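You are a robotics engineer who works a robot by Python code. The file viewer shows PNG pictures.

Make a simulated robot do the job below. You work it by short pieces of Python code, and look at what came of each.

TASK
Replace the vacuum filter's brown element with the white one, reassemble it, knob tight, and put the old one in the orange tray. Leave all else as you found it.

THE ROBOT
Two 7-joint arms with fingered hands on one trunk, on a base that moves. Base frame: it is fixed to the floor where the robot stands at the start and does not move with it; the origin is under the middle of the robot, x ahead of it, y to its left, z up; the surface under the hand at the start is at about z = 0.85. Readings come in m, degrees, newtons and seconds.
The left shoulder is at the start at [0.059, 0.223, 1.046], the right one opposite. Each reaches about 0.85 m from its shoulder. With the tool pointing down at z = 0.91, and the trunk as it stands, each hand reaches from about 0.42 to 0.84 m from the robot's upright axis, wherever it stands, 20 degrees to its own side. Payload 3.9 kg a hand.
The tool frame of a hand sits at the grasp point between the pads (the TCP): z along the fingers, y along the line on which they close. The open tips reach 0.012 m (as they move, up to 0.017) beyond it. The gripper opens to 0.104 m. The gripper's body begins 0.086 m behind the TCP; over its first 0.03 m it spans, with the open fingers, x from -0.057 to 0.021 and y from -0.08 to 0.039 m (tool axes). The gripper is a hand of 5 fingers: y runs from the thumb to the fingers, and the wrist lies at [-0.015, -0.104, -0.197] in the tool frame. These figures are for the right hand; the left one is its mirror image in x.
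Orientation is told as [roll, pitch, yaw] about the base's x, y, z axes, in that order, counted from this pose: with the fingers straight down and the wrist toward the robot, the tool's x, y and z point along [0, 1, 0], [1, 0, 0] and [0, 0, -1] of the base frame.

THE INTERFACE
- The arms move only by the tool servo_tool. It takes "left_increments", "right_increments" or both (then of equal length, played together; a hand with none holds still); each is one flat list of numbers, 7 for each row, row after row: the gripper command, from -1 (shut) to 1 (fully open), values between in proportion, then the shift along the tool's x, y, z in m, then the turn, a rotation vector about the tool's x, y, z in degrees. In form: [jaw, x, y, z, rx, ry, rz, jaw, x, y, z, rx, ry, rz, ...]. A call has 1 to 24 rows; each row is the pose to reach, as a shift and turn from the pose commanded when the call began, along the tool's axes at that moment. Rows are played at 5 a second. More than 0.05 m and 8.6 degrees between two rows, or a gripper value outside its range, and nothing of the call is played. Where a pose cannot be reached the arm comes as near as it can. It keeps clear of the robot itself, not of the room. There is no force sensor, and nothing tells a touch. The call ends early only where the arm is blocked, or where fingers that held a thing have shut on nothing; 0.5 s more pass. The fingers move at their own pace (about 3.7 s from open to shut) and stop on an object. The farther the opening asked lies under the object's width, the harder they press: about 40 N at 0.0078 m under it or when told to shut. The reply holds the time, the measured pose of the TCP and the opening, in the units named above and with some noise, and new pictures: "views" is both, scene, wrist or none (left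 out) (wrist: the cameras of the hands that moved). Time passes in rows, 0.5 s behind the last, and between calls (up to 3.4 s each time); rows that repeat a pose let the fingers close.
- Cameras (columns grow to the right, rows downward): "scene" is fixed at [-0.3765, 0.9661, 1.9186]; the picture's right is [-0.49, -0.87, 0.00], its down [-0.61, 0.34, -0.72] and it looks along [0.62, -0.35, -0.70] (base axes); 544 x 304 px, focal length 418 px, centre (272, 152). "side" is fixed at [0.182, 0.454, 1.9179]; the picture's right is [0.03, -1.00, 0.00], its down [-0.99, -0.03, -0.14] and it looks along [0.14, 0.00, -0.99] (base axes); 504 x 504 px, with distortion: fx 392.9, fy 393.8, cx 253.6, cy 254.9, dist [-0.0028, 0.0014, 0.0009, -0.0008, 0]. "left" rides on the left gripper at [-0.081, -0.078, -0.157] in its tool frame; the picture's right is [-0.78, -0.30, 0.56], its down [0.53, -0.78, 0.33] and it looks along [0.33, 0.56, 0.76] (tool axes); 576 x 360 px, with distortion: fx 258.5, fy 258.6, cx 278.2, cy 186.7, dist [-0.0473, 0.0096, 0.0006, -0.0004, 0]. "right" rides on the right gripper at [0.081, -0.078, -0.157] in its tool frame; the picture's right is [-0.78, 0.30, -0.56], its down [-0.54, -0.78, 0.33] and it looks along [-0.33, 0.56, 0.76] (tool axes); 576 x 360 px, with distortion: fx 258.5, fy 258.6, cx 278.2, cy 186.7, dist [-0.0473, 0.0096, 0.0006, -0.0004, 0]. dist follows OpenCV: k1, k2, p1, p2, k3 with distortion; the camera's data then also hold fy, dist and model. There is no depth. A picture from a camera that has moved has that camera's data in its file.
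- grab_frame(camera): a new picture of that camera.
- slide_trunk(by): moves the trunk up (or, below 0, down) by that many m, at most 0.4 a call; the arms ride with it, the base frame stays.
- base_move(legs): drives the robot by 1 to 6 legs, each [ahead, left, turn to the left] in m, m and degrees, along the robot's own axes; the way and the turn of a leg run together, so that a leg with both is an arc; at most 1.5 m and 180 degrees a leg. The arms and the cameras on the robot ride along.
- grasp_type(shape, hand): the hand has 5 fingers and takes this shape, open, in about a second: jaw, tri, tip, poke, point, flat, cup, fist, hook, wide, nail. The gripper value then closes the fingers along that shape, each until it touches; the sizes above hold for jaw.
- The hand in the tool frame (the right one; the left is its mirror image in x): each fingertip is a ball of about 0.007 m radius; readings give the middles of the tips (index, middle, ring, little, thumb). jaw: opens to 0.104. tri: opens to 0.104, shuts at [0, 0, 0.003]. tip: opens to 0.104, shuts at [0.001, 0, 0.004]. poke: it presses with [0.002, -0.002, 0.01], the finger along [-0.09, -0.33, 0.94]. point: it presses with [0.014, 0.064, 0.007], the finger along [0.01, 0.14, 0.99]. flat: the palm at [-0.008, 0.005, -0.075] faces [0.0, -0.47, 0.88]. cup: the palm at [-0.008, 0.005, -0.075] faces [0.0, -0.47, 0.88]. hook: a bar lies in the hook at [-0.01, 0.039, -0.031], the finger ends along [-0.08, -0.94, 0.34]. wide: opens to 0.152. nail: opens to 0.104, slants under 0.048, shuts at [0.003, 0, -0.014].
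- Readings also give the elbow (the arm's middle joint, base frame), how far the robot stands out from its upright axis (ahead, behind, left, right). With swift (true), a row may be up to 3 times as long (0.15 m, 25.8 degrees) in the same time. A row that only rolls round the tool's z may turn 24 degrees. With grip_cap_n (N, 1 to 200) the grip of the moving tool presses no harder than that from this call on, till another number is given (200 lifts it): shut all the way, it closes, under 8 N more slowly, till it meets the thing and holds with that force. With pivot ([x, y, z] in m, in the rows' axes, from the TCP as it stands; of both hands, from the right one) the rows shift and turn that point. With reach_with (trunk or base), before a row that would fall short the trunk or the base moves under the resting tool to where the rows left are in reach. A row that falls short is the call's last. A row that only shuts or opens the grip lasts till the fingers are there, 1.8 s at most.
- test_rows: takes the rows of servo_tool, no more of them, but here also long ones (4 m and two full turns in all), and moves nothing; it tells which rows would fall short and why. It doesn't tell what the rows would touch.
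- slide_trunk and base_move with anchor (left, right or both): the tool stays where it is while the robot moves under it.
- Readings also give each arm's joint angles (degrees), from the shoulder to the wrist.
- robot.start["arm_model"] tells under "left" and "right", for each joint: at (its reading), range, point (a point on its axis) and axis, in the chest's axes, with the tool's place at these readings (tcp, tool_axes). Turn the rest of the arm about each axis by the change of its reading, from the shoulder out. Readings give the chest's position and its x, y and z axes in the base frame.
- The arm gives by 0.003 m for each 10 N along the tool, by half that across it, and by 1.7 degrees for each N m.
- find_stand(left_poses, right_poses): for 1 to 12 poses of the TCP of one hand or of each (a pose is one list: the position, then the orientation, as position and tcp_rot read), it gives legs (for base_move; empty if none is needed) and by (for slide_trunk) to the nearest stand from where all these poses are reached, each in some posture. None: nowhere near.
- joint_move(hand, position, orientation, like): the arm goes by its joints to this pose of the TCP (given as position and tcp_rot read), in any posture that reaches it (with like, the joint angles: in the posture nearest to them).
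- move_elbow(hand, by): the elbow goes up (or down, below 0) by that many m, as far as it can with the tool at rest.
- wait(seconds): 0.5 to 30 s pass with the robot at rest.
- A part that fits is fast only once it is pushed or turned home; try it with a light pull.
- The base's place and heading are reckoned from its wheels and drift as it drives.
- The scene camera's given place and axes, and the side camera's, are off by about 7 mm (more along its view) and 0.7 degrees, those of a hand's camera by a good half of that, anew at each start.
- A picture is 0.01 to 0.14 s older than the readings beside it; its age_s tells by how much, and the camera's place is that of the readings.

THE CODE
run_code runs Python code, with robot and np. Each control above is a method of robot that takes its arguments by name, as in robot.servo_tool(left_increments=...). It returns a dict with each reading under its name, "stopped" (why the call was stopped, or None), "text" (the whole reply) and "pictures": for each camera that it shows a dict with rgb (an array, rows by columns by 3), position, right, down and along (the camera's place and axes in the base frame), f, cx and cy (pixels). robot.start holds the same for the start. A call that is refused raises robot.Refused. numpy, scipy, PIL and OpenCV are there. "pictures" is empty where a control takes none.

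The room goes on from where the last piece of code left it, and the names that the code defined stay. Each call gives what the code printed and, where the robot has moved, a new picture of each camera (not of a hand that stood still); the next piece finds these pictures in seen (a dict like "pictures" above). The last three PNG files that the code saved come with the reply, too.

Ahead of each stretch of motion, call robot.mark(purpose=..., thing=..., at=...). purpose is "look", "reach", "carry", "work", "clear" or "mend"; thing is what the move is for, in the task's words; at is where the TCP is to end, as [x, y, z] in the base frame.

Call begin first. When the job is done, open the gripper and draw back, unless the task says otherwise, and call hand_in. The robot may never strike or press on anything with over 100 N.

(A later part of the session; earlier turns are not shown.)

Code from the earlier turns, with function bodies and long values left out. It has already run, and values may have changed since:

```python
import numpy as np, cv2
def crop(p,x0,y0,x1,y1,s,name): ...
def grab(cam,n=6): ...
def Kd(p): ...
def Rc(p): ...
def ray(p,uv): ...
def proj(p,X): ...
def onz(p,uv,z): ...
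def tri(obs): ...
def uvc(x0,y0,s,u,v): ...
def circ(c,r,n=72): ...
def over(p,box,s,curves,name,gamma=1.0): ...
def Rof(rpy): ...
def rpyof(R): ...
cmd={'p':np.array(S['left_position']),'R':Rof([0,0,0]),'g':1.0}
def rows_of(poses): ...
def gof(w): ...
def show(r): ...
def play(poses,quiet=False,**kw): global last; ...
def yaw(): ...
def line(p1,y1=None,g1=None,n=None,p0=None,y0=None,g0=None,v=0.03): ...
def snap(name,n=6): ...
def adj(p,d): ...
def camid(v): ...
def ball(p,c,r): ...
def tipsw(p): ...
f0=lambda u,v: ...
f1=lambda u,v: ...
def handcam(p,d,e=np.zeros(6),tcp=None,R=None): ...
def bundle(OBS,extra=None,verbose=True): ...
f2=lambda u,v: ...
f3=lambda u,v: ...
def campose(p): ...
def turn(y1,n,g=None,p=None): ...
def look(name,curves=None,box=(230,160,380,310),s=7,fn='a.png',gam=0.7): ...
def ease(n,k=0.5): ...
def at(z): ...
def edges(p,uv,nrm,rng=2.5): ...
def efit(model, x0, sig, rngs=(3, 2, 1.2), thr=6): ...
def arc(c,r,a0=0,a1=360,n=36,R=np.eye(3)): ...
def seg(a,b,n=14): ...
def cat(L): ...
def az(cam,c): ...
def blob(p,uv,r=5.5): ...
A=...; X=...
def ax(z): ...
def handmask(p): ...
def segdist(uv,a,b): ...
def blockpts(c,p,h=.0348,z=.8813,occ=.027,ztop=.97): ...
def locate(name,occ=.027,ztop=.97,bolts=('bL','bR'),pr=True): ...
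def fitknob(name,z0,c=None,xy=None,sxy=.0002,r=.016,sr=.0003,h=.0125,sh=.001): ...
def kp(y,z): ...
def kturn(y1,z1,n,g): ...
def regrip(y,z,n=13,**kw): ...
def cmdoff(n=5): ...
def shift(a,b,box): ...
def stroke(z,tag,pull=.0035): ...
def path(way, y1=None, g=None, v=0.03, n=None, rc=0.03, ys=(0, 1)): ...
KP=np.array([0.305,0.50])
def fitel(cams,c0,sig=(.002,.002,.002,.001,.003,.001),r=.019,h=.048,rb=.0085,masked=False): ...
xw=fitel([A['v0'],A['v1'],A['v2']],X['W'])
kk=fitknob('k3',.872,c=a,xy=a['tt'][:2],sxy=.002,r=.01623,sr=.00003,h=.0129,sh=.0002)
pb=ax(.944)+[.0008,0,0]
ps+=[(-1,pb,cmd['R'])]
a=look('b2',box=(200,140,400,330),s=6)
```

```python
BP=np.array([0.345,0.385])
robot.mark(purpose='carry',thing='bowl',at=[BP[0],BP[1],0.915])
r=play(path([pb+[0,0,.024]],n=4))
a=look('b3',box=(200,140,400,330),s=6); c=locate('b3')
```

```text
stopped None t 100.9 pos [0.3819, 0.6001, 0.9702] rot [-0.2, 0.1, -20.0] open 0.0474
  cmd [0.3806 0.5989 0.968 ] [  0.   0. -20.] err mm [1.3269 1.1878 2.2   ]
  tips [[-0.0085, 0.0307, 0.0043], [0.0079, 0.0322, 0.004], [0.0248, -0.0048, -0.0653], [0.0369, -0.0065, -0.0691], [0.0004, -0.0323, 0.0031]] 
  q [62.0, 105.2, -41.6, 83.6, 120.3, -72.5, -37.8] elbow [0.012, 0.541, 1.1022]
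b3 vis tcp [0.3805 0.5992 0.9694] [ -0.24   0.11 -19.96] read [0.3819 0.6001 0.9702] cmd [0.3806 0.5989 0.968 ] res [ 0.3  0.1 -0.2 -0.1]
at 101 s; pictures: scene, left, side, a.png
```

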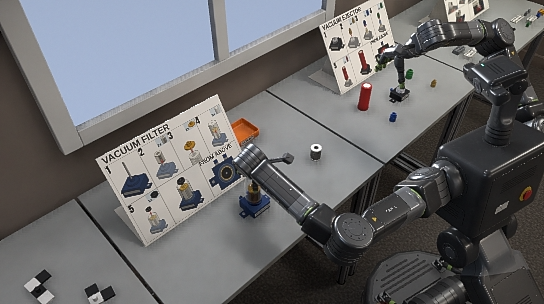

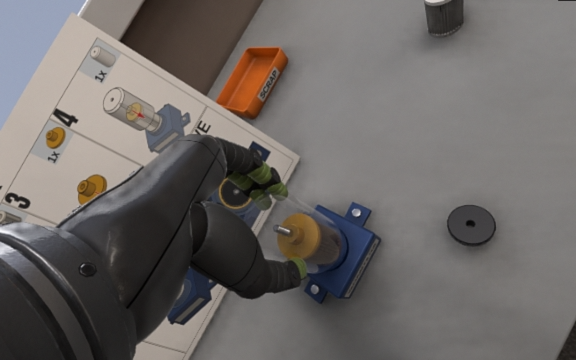

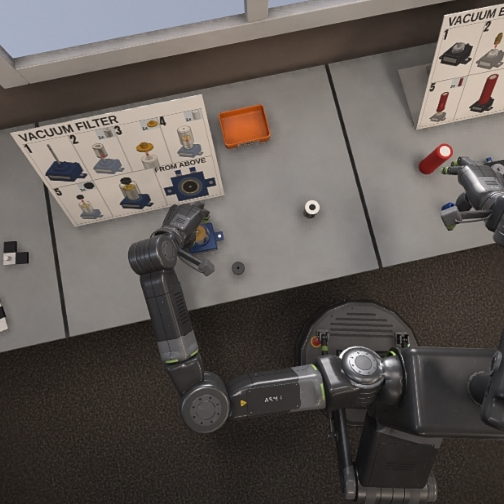

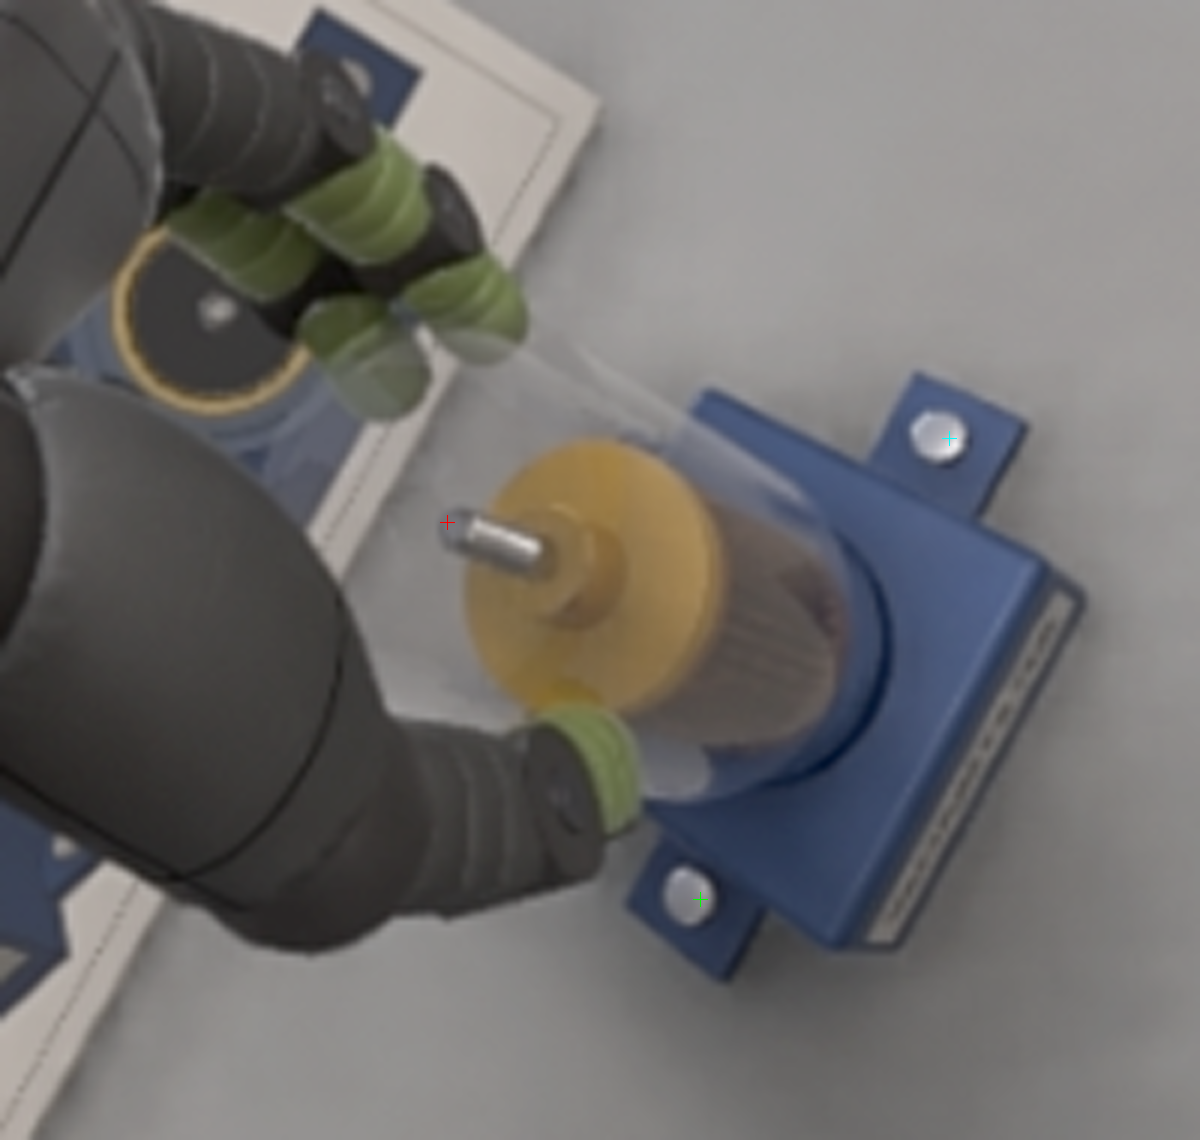

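```python
ps=path([[pb[0],pb[1],1.085],[BP[0],BP[1],1.03],[BP[0],BP[1],0.914]],rc=[.03,.06],n=19)
t=robot.test_rows(left_increments=rows_of(ps)); print(t['text'][:100])
r=play(ps)
a=look('b4',box=(200,140,400,330),s=6)
```

```text
every row is in reach
left fingertips at the last pose, as now bent (base frame): [[0.371, 0.366, 0.
stopped None t 105.2 pos [0.3447, 0.3841, 0.9137] rot [-0.2, 0.1, -20.0] open 0.0471
  cmd [0.345 0.385 0.914] [  0.   0. -20.] err mm [-0.3 -0.9 -0.3]
  tips [[-0.0085, 0.0307, 0.0043], [0.0086, 0.0323, 0.0039], [0.0256, -0.0047, -0.0661], [0.0367, -0.0064, -0.0719], [-0.0006, -0.0324, 0.0031]] 
  q [65.5, 115.0, -50.5, 132.4, 104.0, -49.4, 2.4] elbow [-0.0343, 0.5285, 1.1276]
at 105 s; pictures: scene, left, side, a.png
```

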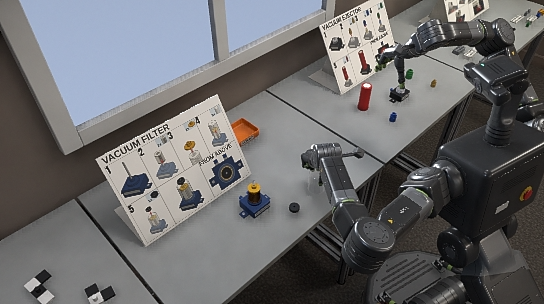

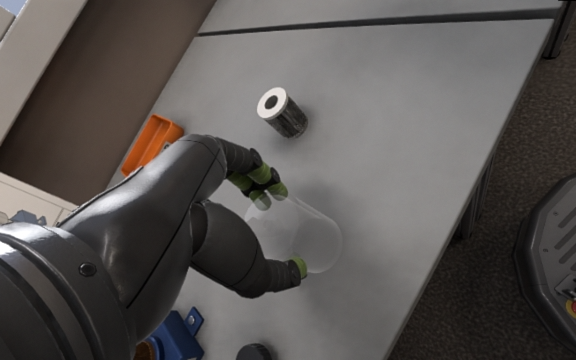

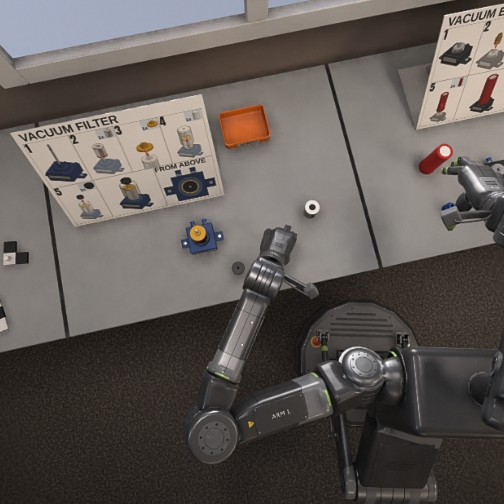

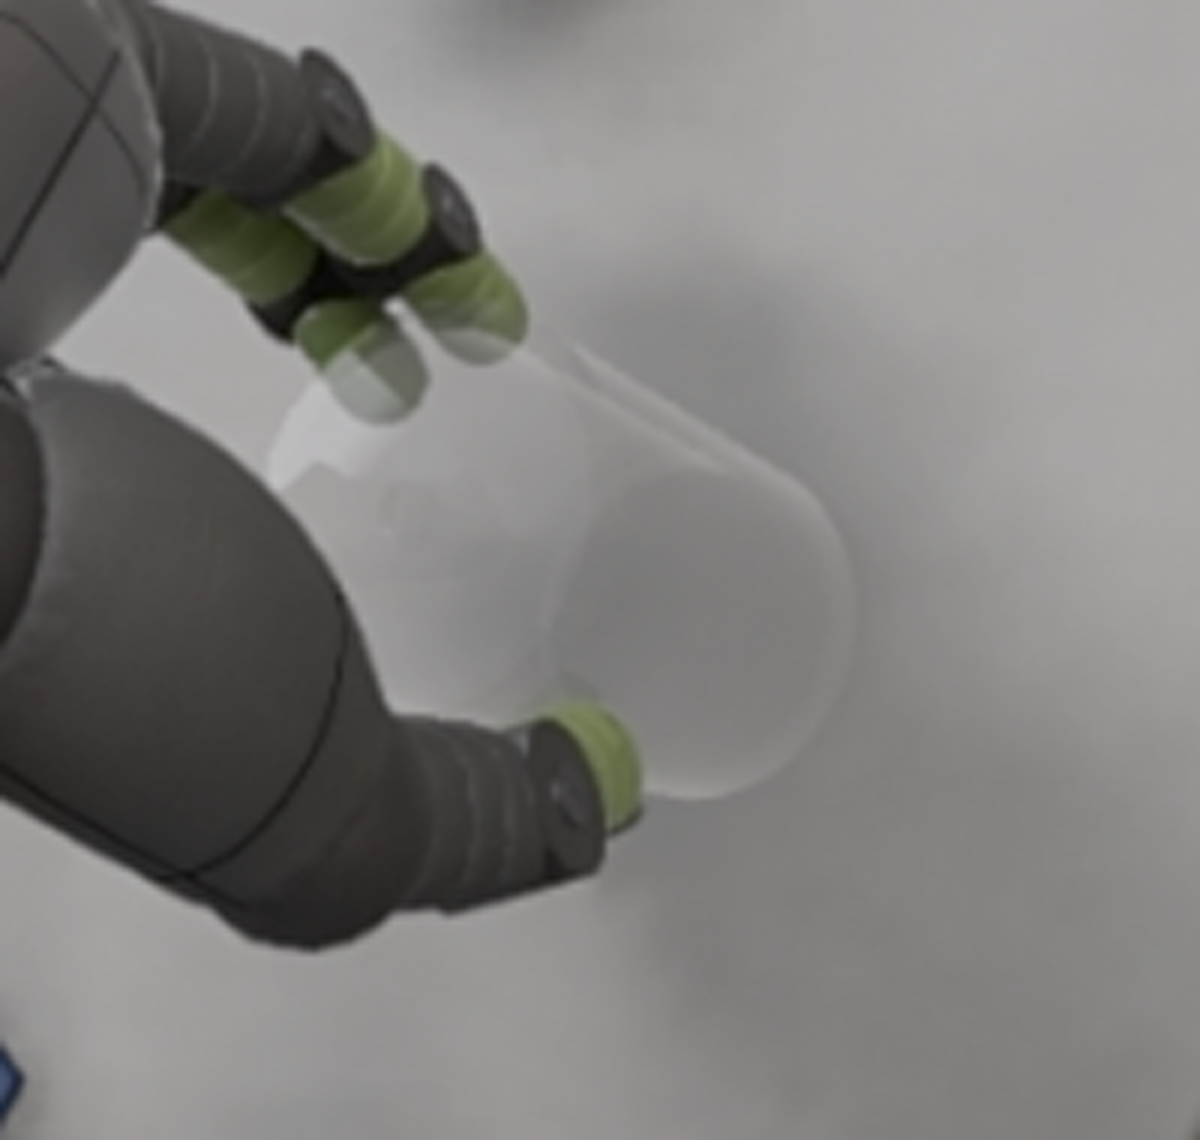

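```python
print(fitel([a],xw[:3],sig=(.003,.003,.003,.00003,.003,.00003),r=.0191,rb=.0084)[:3]-xw[:3])
robot.mark(purpose='clear',thing='bowl',at=[BP[0],BP[1],0.96])
r=play([(gof(.074),cmd['p'],cmd['R'])])
a=look('b5',box=(200,140,400,330),s=5,fn='b.png')
robot.mark(purpose='reach',thing='yellow cap',at=list(ax(.9555)))
r=play(path([[BP[0],BP[1],1.0],ax(1.025),ax(.972)],y1=-28,g=lambda s:gof(.074) if s<.2 else gof(.036),rc=[.04,.025],n=14))
a=look('c1',box=(220,160,380,320),s=7); c=locate('c1')
```

```text
el [0.4682 0.3056 0.9002 0.0191 0.048  0.0084] (70, 0.09)
[ 0.0003 -0.0002 -0.0003]
stopped None t 107.0 pos [0.3445, 0.3841, 0.9141] rot [-0.2, 0.1, -20.0] open 0.0751
  cmd [0.345 0.385 0.914] [  0.   0. -20.] err mm [-0.5 -0.9  0.1]
  tips [[-0.0095, 0.0448, 0.0048], [0.0085, 0.0438, 0.0042], [0.0246, -0.0074, -0.0559], [0.0361, -0.0083, -0.0633], [-0.0005, -0.0448, 0.0036]] 
  q [65.5, 115.0, -50.4, 132.4, 104.0, -49.5, 2.4] elbow [-0.0343, 0.5285, 1.1276]
stopped None t 110.2 pos [0.3798, 0.5971, 0.9719] rot [-0.1, -0.1, -27.8] open 0.0361
  cmd [0.3798 0.5989 0.972 ] [  0.   0. -28.] err mm [ 0.0269 -1.8122 -0.1   ]
  tips [[-0.0087, 0.0252, 0.0035], [0.0093, 0.0249, 0.0044], [0.0242, -0.0077, -0.0548], [0.0368, -0.0077, -0.0619], [-0.0001, -0.0265, 0.0026]] 
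  q [64.8, 101.8, -41.2, 80.0, 120.6, -78.8, -45.2] elbow [0.0237, 0.5449, 1.0907]
c1 vis tcp [0.3794 0.5982 0.9717] [ -0.11  -0.11 -27.72] read [0.3798 0.5971 0.9719] cmd [0.3798 0.5989 0.972 ] res [ 0.4  0.2 -0.5 -0.1]
at 110 s; pictures: scene, left, side, b.png, a.png
```

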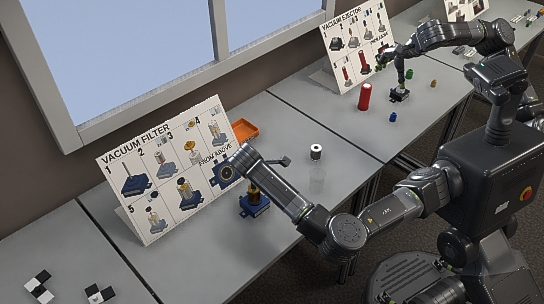

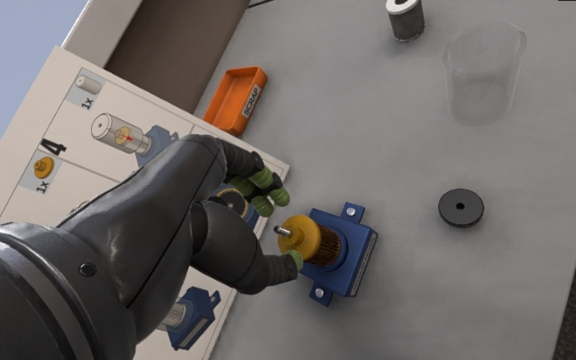

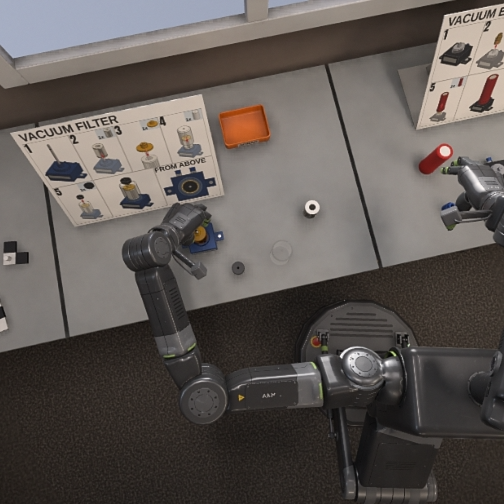

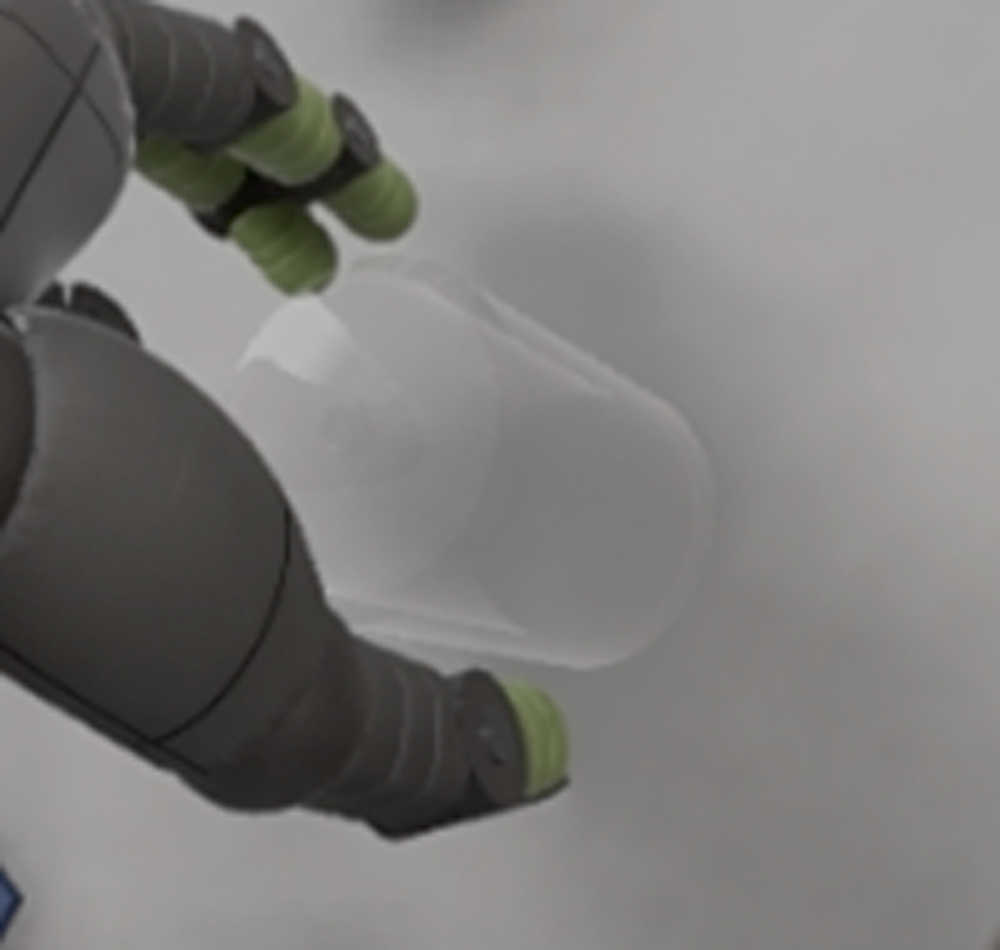

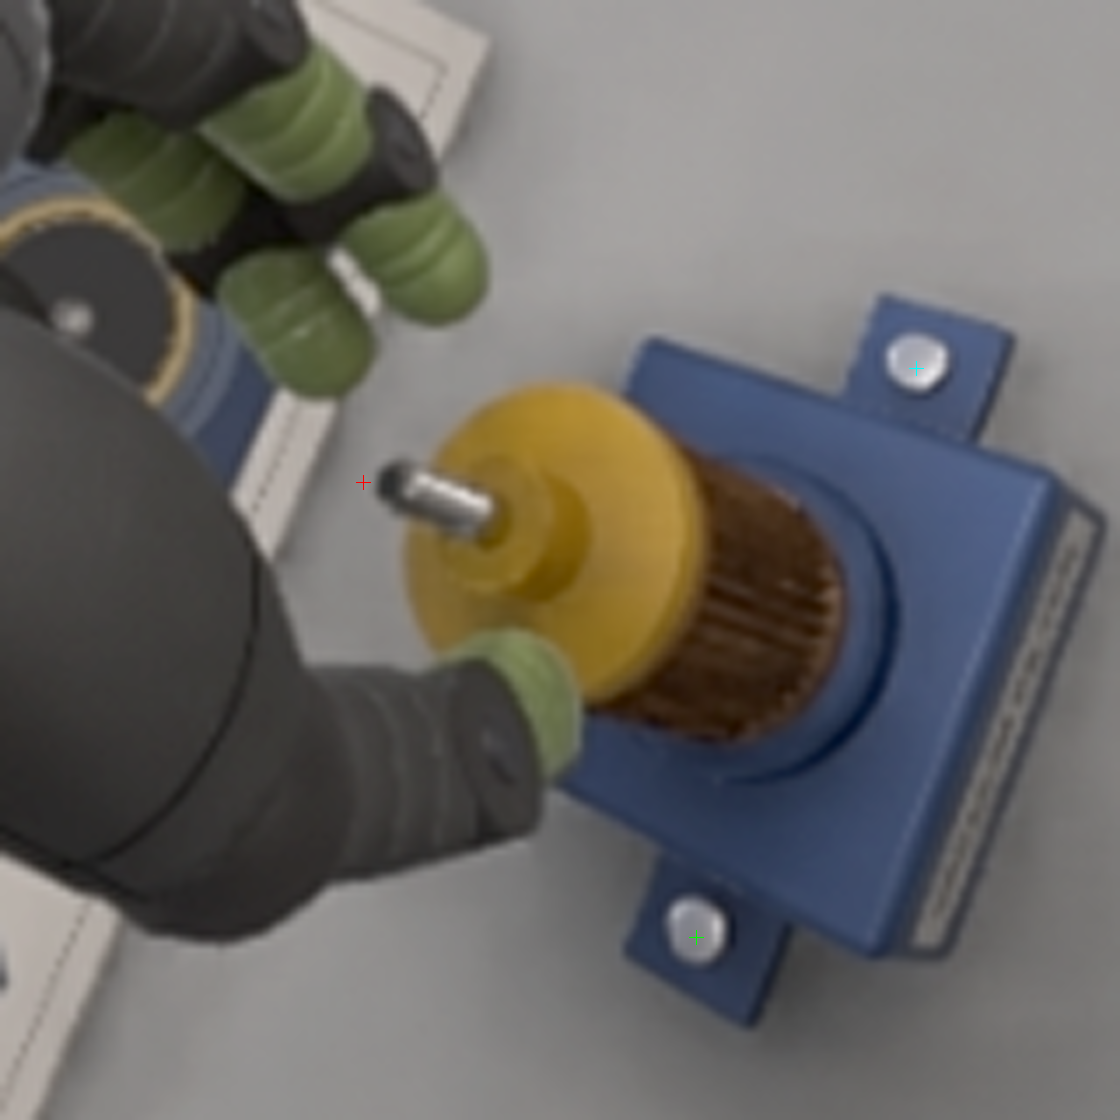

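```python
over(c,(270,200,370,285),11,[circ(ax(.9442),.0193),circ(ax(.9402),.0193),circ(ax(.955),.008),circ(ax(.9442),.008),circ(ax(.975),.003),circ(ax(.892),.019),circ(ax(.888),.023),circ(ax(.8813),.023),circ(ax(.955),.004)],'a.png',.8)
over(c,(425,10,545,135),8,[circ([.3455,.3845,.852],.027),circ([.3455,.3845,.929],.027),circ([.3455,.3845,.933],.004)],'b.png',1.)
```

```text
at 110 s; pictures: a.png, b.png
```

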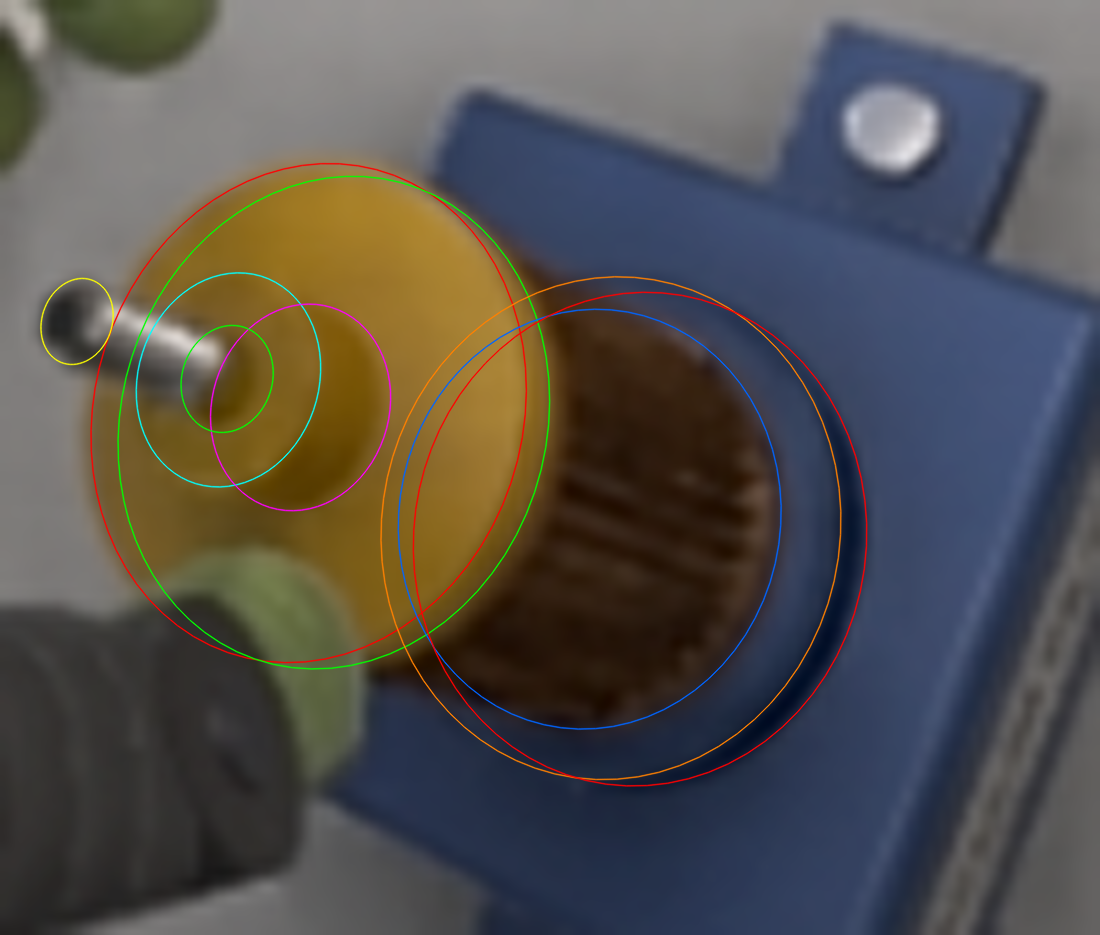

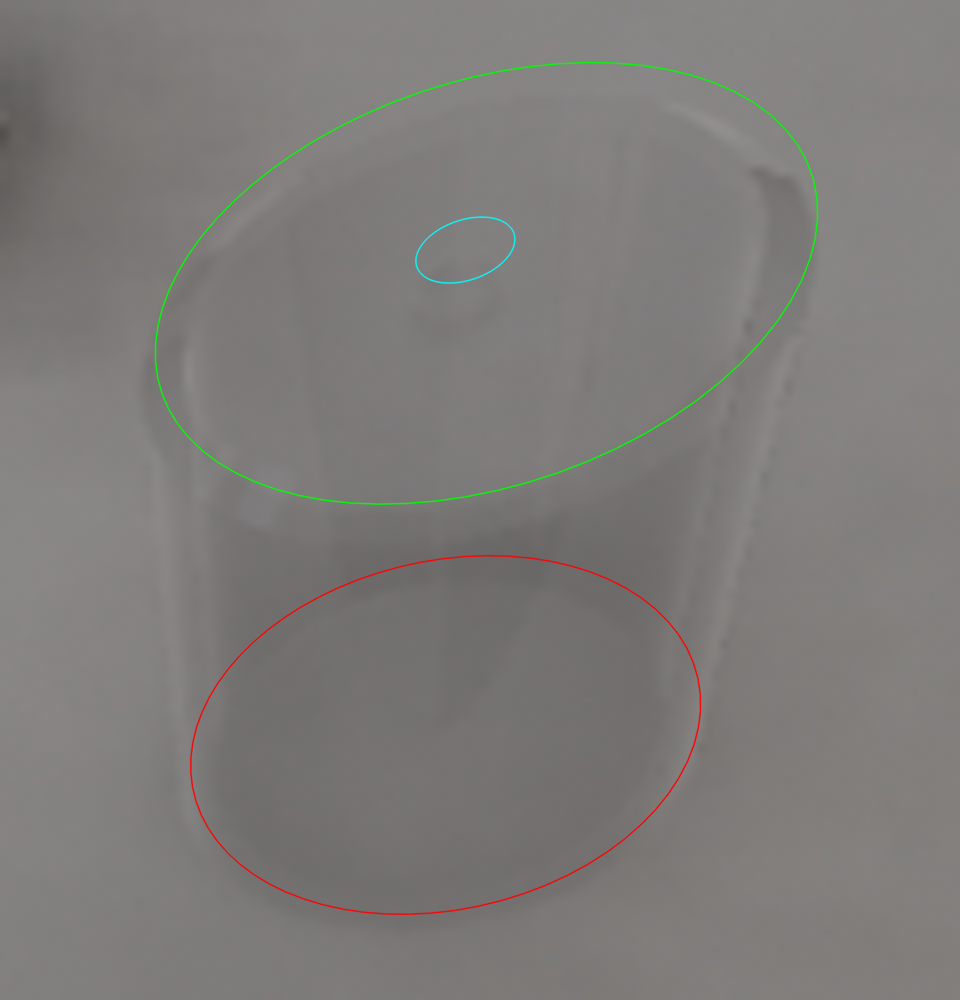

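```python
pc=ax(.955)+[.0006,.0005,0]
ps=path([pc],g=gof(.028),n=3)+[(-1,pc,cmd['R'])]
r=play(ps,grip_cap_n=9)
a=look('c2',box=(220,160,380,320),s=7); c=locate('c2')
```

```text
stopped None t 112.7 pos [0.381, 0.5986, 0.9532] rot [-0.1, -0.1, -27.8] open 0.0187
  cmd [0.3804 0.5994 0.955 ] [  0.   0. -28.] err mm [ 0.6269 -0.8122 -1.8   ]
  tips [[-0.009, 0.0156, 0.0039], [0.0077, 0.0185, 0.0043], [0.0254, -0.0072, -0.0606], [0.0361, -0.0072, -0.0657], [0.0015, -0.0185, 0.0025]] 
  q [64.6, 102.4, -44.6, 80.6, 122.0, -75.8, -46.8] elbow [0.0192, 0.5478, 1.0896]
c2 vis tcp [0.3807 0.5992 0.9549] [ -0.1   -0.1  -27.76] read [0.381  0.5986 0.9532] cmd [0.3804 0.5994 0.955 ] res [-0.   0.4 -0.1 -0.5]
at 113 s; pictures: scene, left, side, a.png
```

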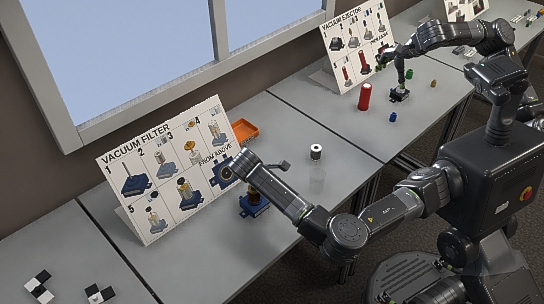

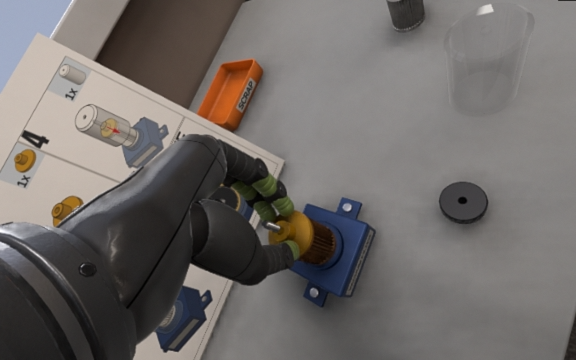

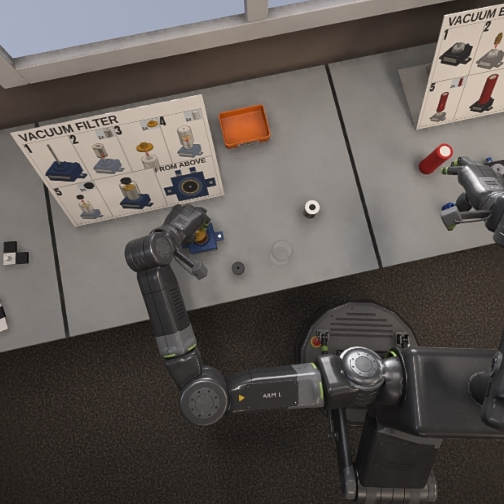

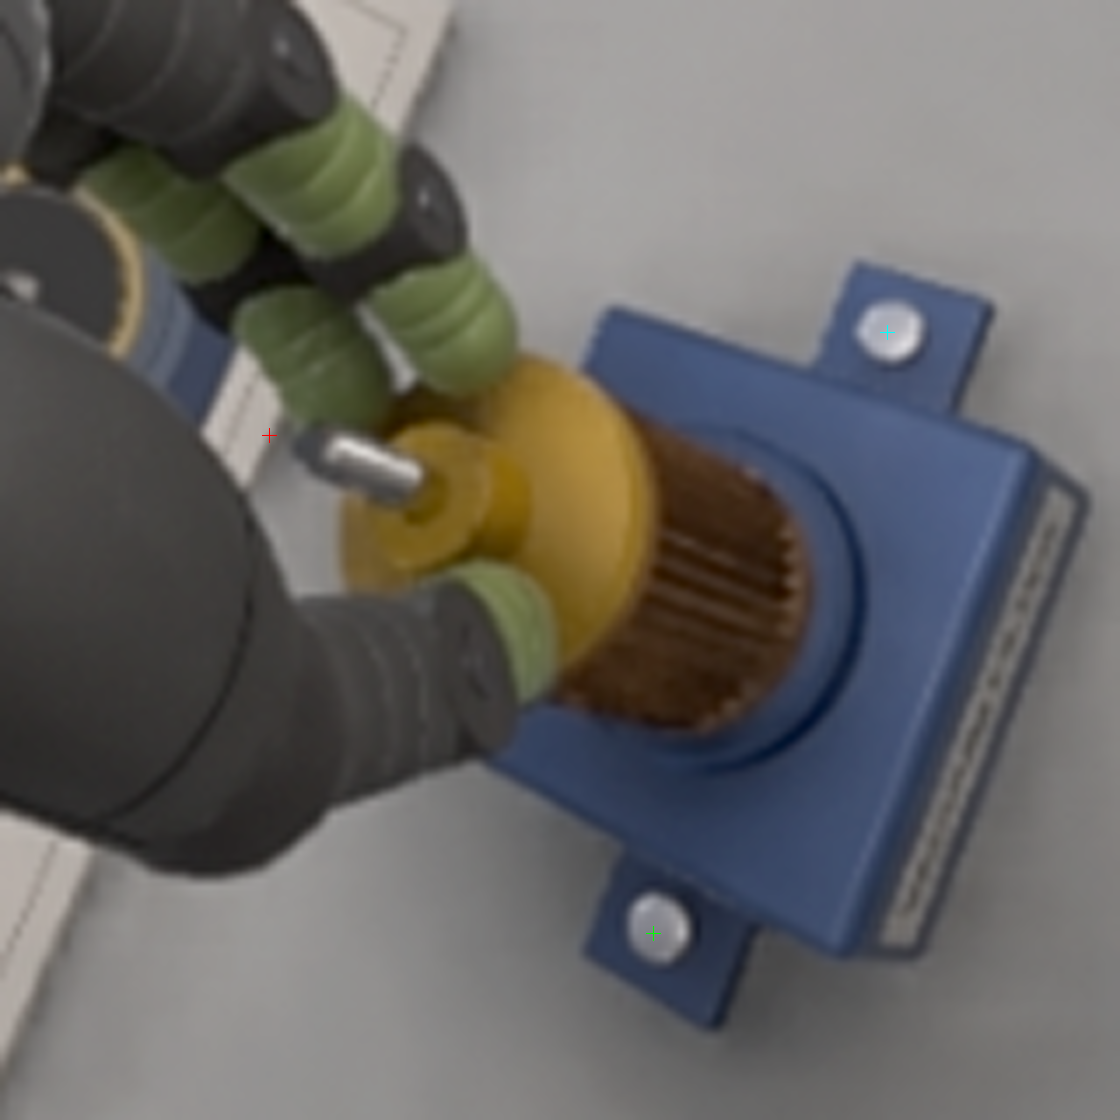

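```python
pc=pc+[0,0,.0013]
r=play([(-1,pc,cmd['R'])]*2)
a=look('c3',box=(220,160,380,320),s=7); c=locate('c3')
```

```text
stopped None t 113.6 pos [0.3801, 0.6002, 0.957] rot [-0.1, -0.2, -27.8] open 0.0188
  cmd [0.3804 0.5994 0.9563] [  0.   0. -28.] err mm [-0.2731  0.7878  0.7   ]
  tips [[-0.009, 0.0156, 0.0039], [0.0086, 0.0191, 0.0038], [0.0247, -0.0049, -0.0657], [0.0367, -0.0058, -0.0701], [-0.0001, -0.0171, 0.0029]] 
  q [64.7, 102.5, -44.3, 80.4, 122.0, -76.1, -46.8] elbow [0.0192, 0.5478, 1.0896]
c3 vis tcp [0.3801 0.5997 0.9564] [ -0.12  -0.21 -27.77] read [0.3801 0.6002 0.957 ] cmd [0.3804 0.5994 0.9563] res [ 0.3 -0.  -0.2  0. ]
at 114 s; pictures: scene, side, a.png
```

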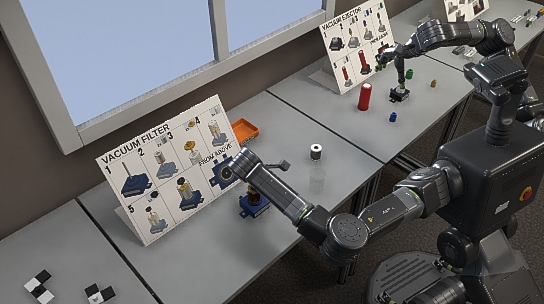

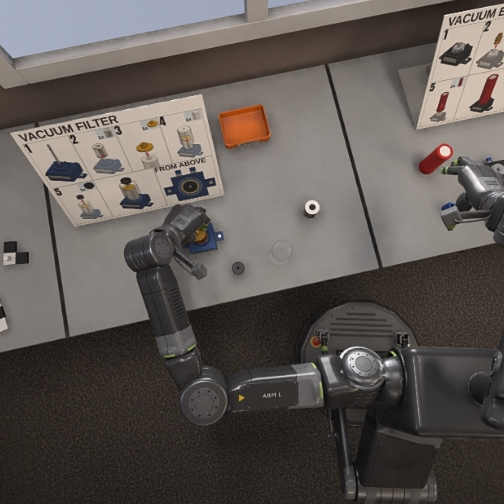

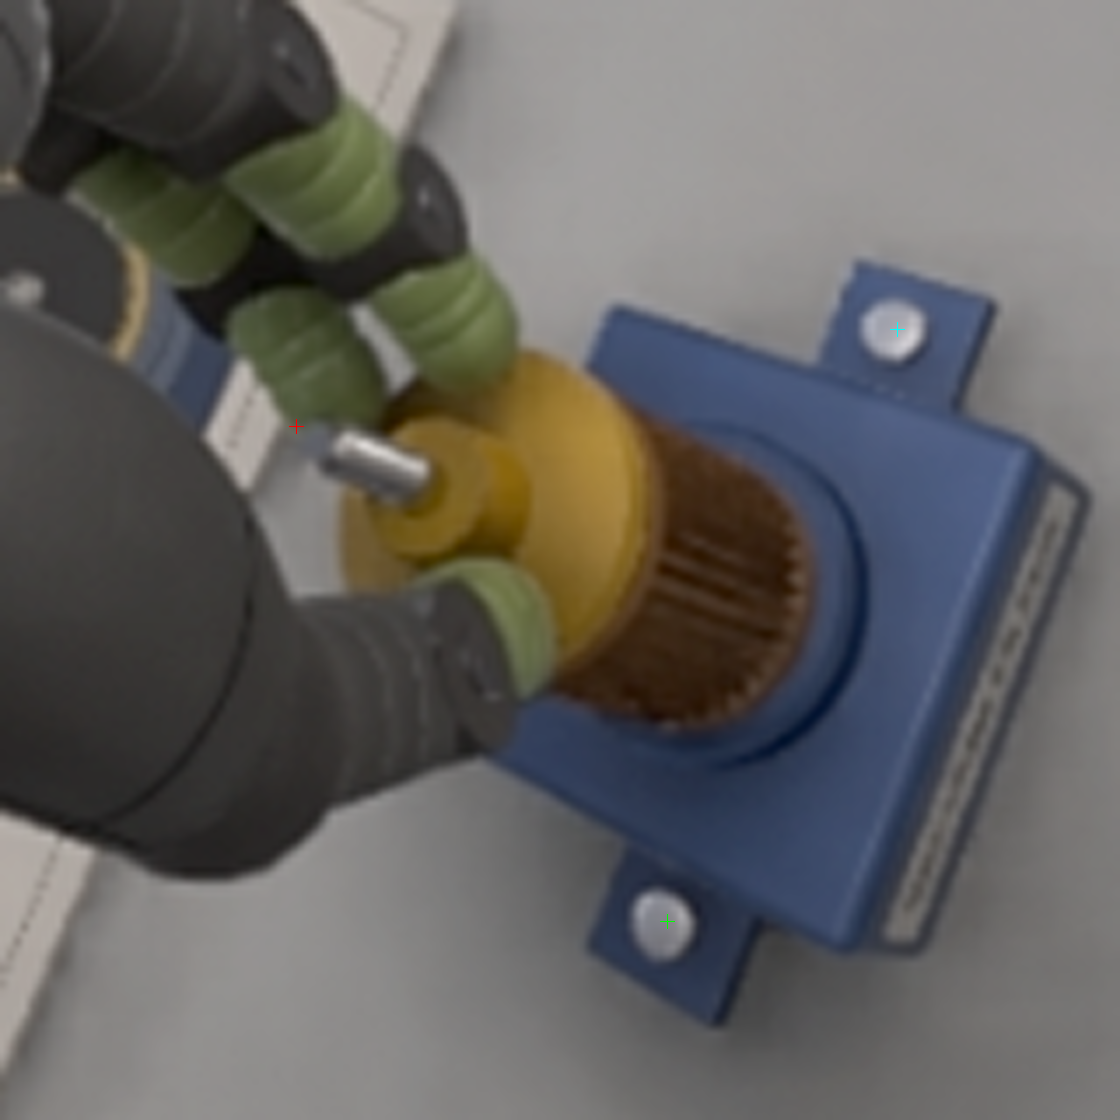

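```python
robot.mark(purpose='mend',thing='yellow cap',at=list(pc))
r=play([(gof(.025),pc,cmd['R']),(-1,pc,cmd['R'])])
a=look('c4',box=(220,160,380,320),s=7); c=locate('c4')
```

```text
stopped None t 116.0 pos [0.3803, 0.5997, 0.9572] rot [-0.1, -0.2, -27.8] open 0.012
  cmd [0.3804 0.5994 0.9563] [  0.   0. -28.] err mm [-0.0731  0.2878  0.9   ]
  tips [[-0.0087, 0.0065, 0.0033], [0.0092, 0.012, 0.0018], [0.0241, -0.0067, -0.0619], [0.0368, -0.0092, -0.067], [0.0005, -0.0155, 0.0021]] 
  q [64.6, 102.4, -44.3, 80.4, 122.0, -76.1, -46.8] elbow [0.0192, 0.5478, 1.0896]
c4 vis tcp [0.3802 0.5992 0.9568] [ -0.12  -0.21 -27.76] read [0.3803 0.5997 0.9572] cmd [0.3804 0.5994 0.9563] res [ 0.3  0.  -0.2 -0. ]
at 116 s; pictures: scene, left, side, a.png
```

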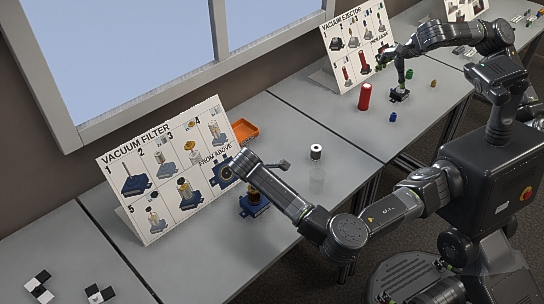

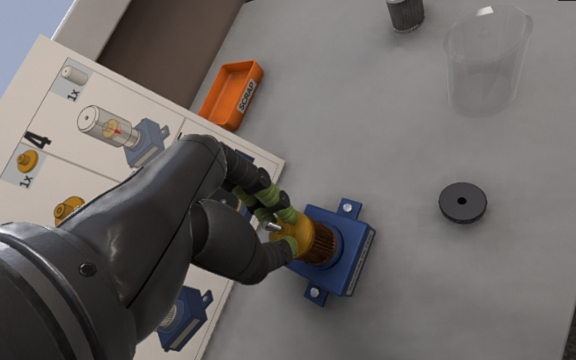

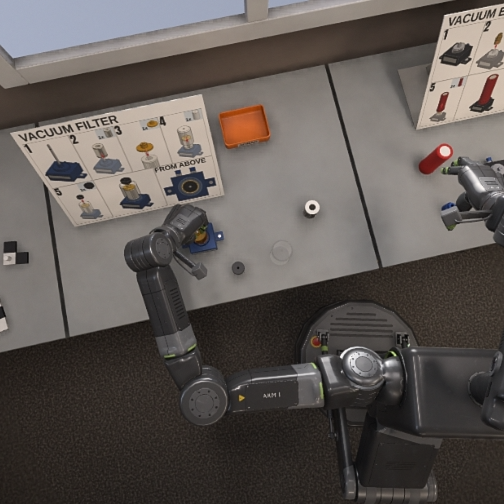

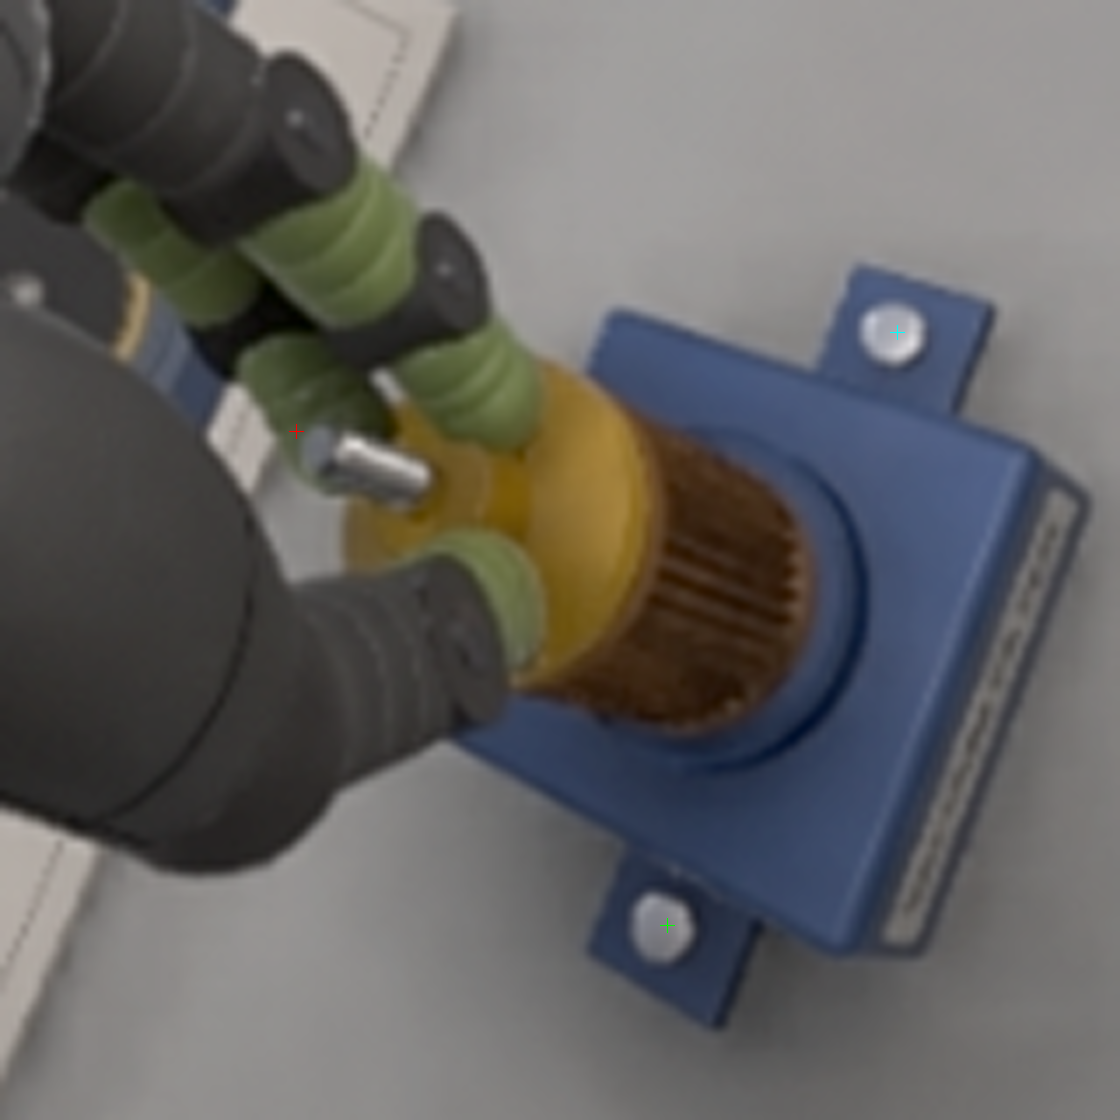

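```python
CP=np.array([0.425,0.475])
robot.mark(purpose='carry',thing='yellow cap',at=[CP[0],CP[1],0.87])
r=play(path([pc+[0,0,.052]],n=6))
a=look('c5',box=(220,160,380,320),s=7); c=locate('c5')
scn=grab('scene',4); crop(scn,225,150,305,230,12,'b.png')
```

```text
stopped None t 117.7 pos [0.3798, 0.6006, 1.0087] rot [-0.1, -0.2, -27.8] open 0.0096
  cmd [0.3804 0.5994 1.0083] [  0.   0. -28.] err mm [-0.5731  1.1878  0.4   ]
  tips [[-0.0094, 0.0056, 0.0032], [0.0084, 0.0127, 0.0026], [0.0246, -0.0047, -0.0632], [0.0358, -0.0069, -0.0699], [0.0013, -0.0136, 0.002]] 
  q [64.9, 97.6, -30.4, 76.2, 114.6, -88.2, -41.7] elbow [0.0396, 0.5492, 1.0813]
c5 vis tcp [0.3793 0.6007 1.008 ] [ -0.11  -0.2  -27.77] read [0.3798 0.6006 1.0087] cmd [0.3804 0.5994 1.0083] res [ 0.3 -0.1 -0.2  0.1]
at 118 s; pictures: scene, left, side, a.png, b.png
```

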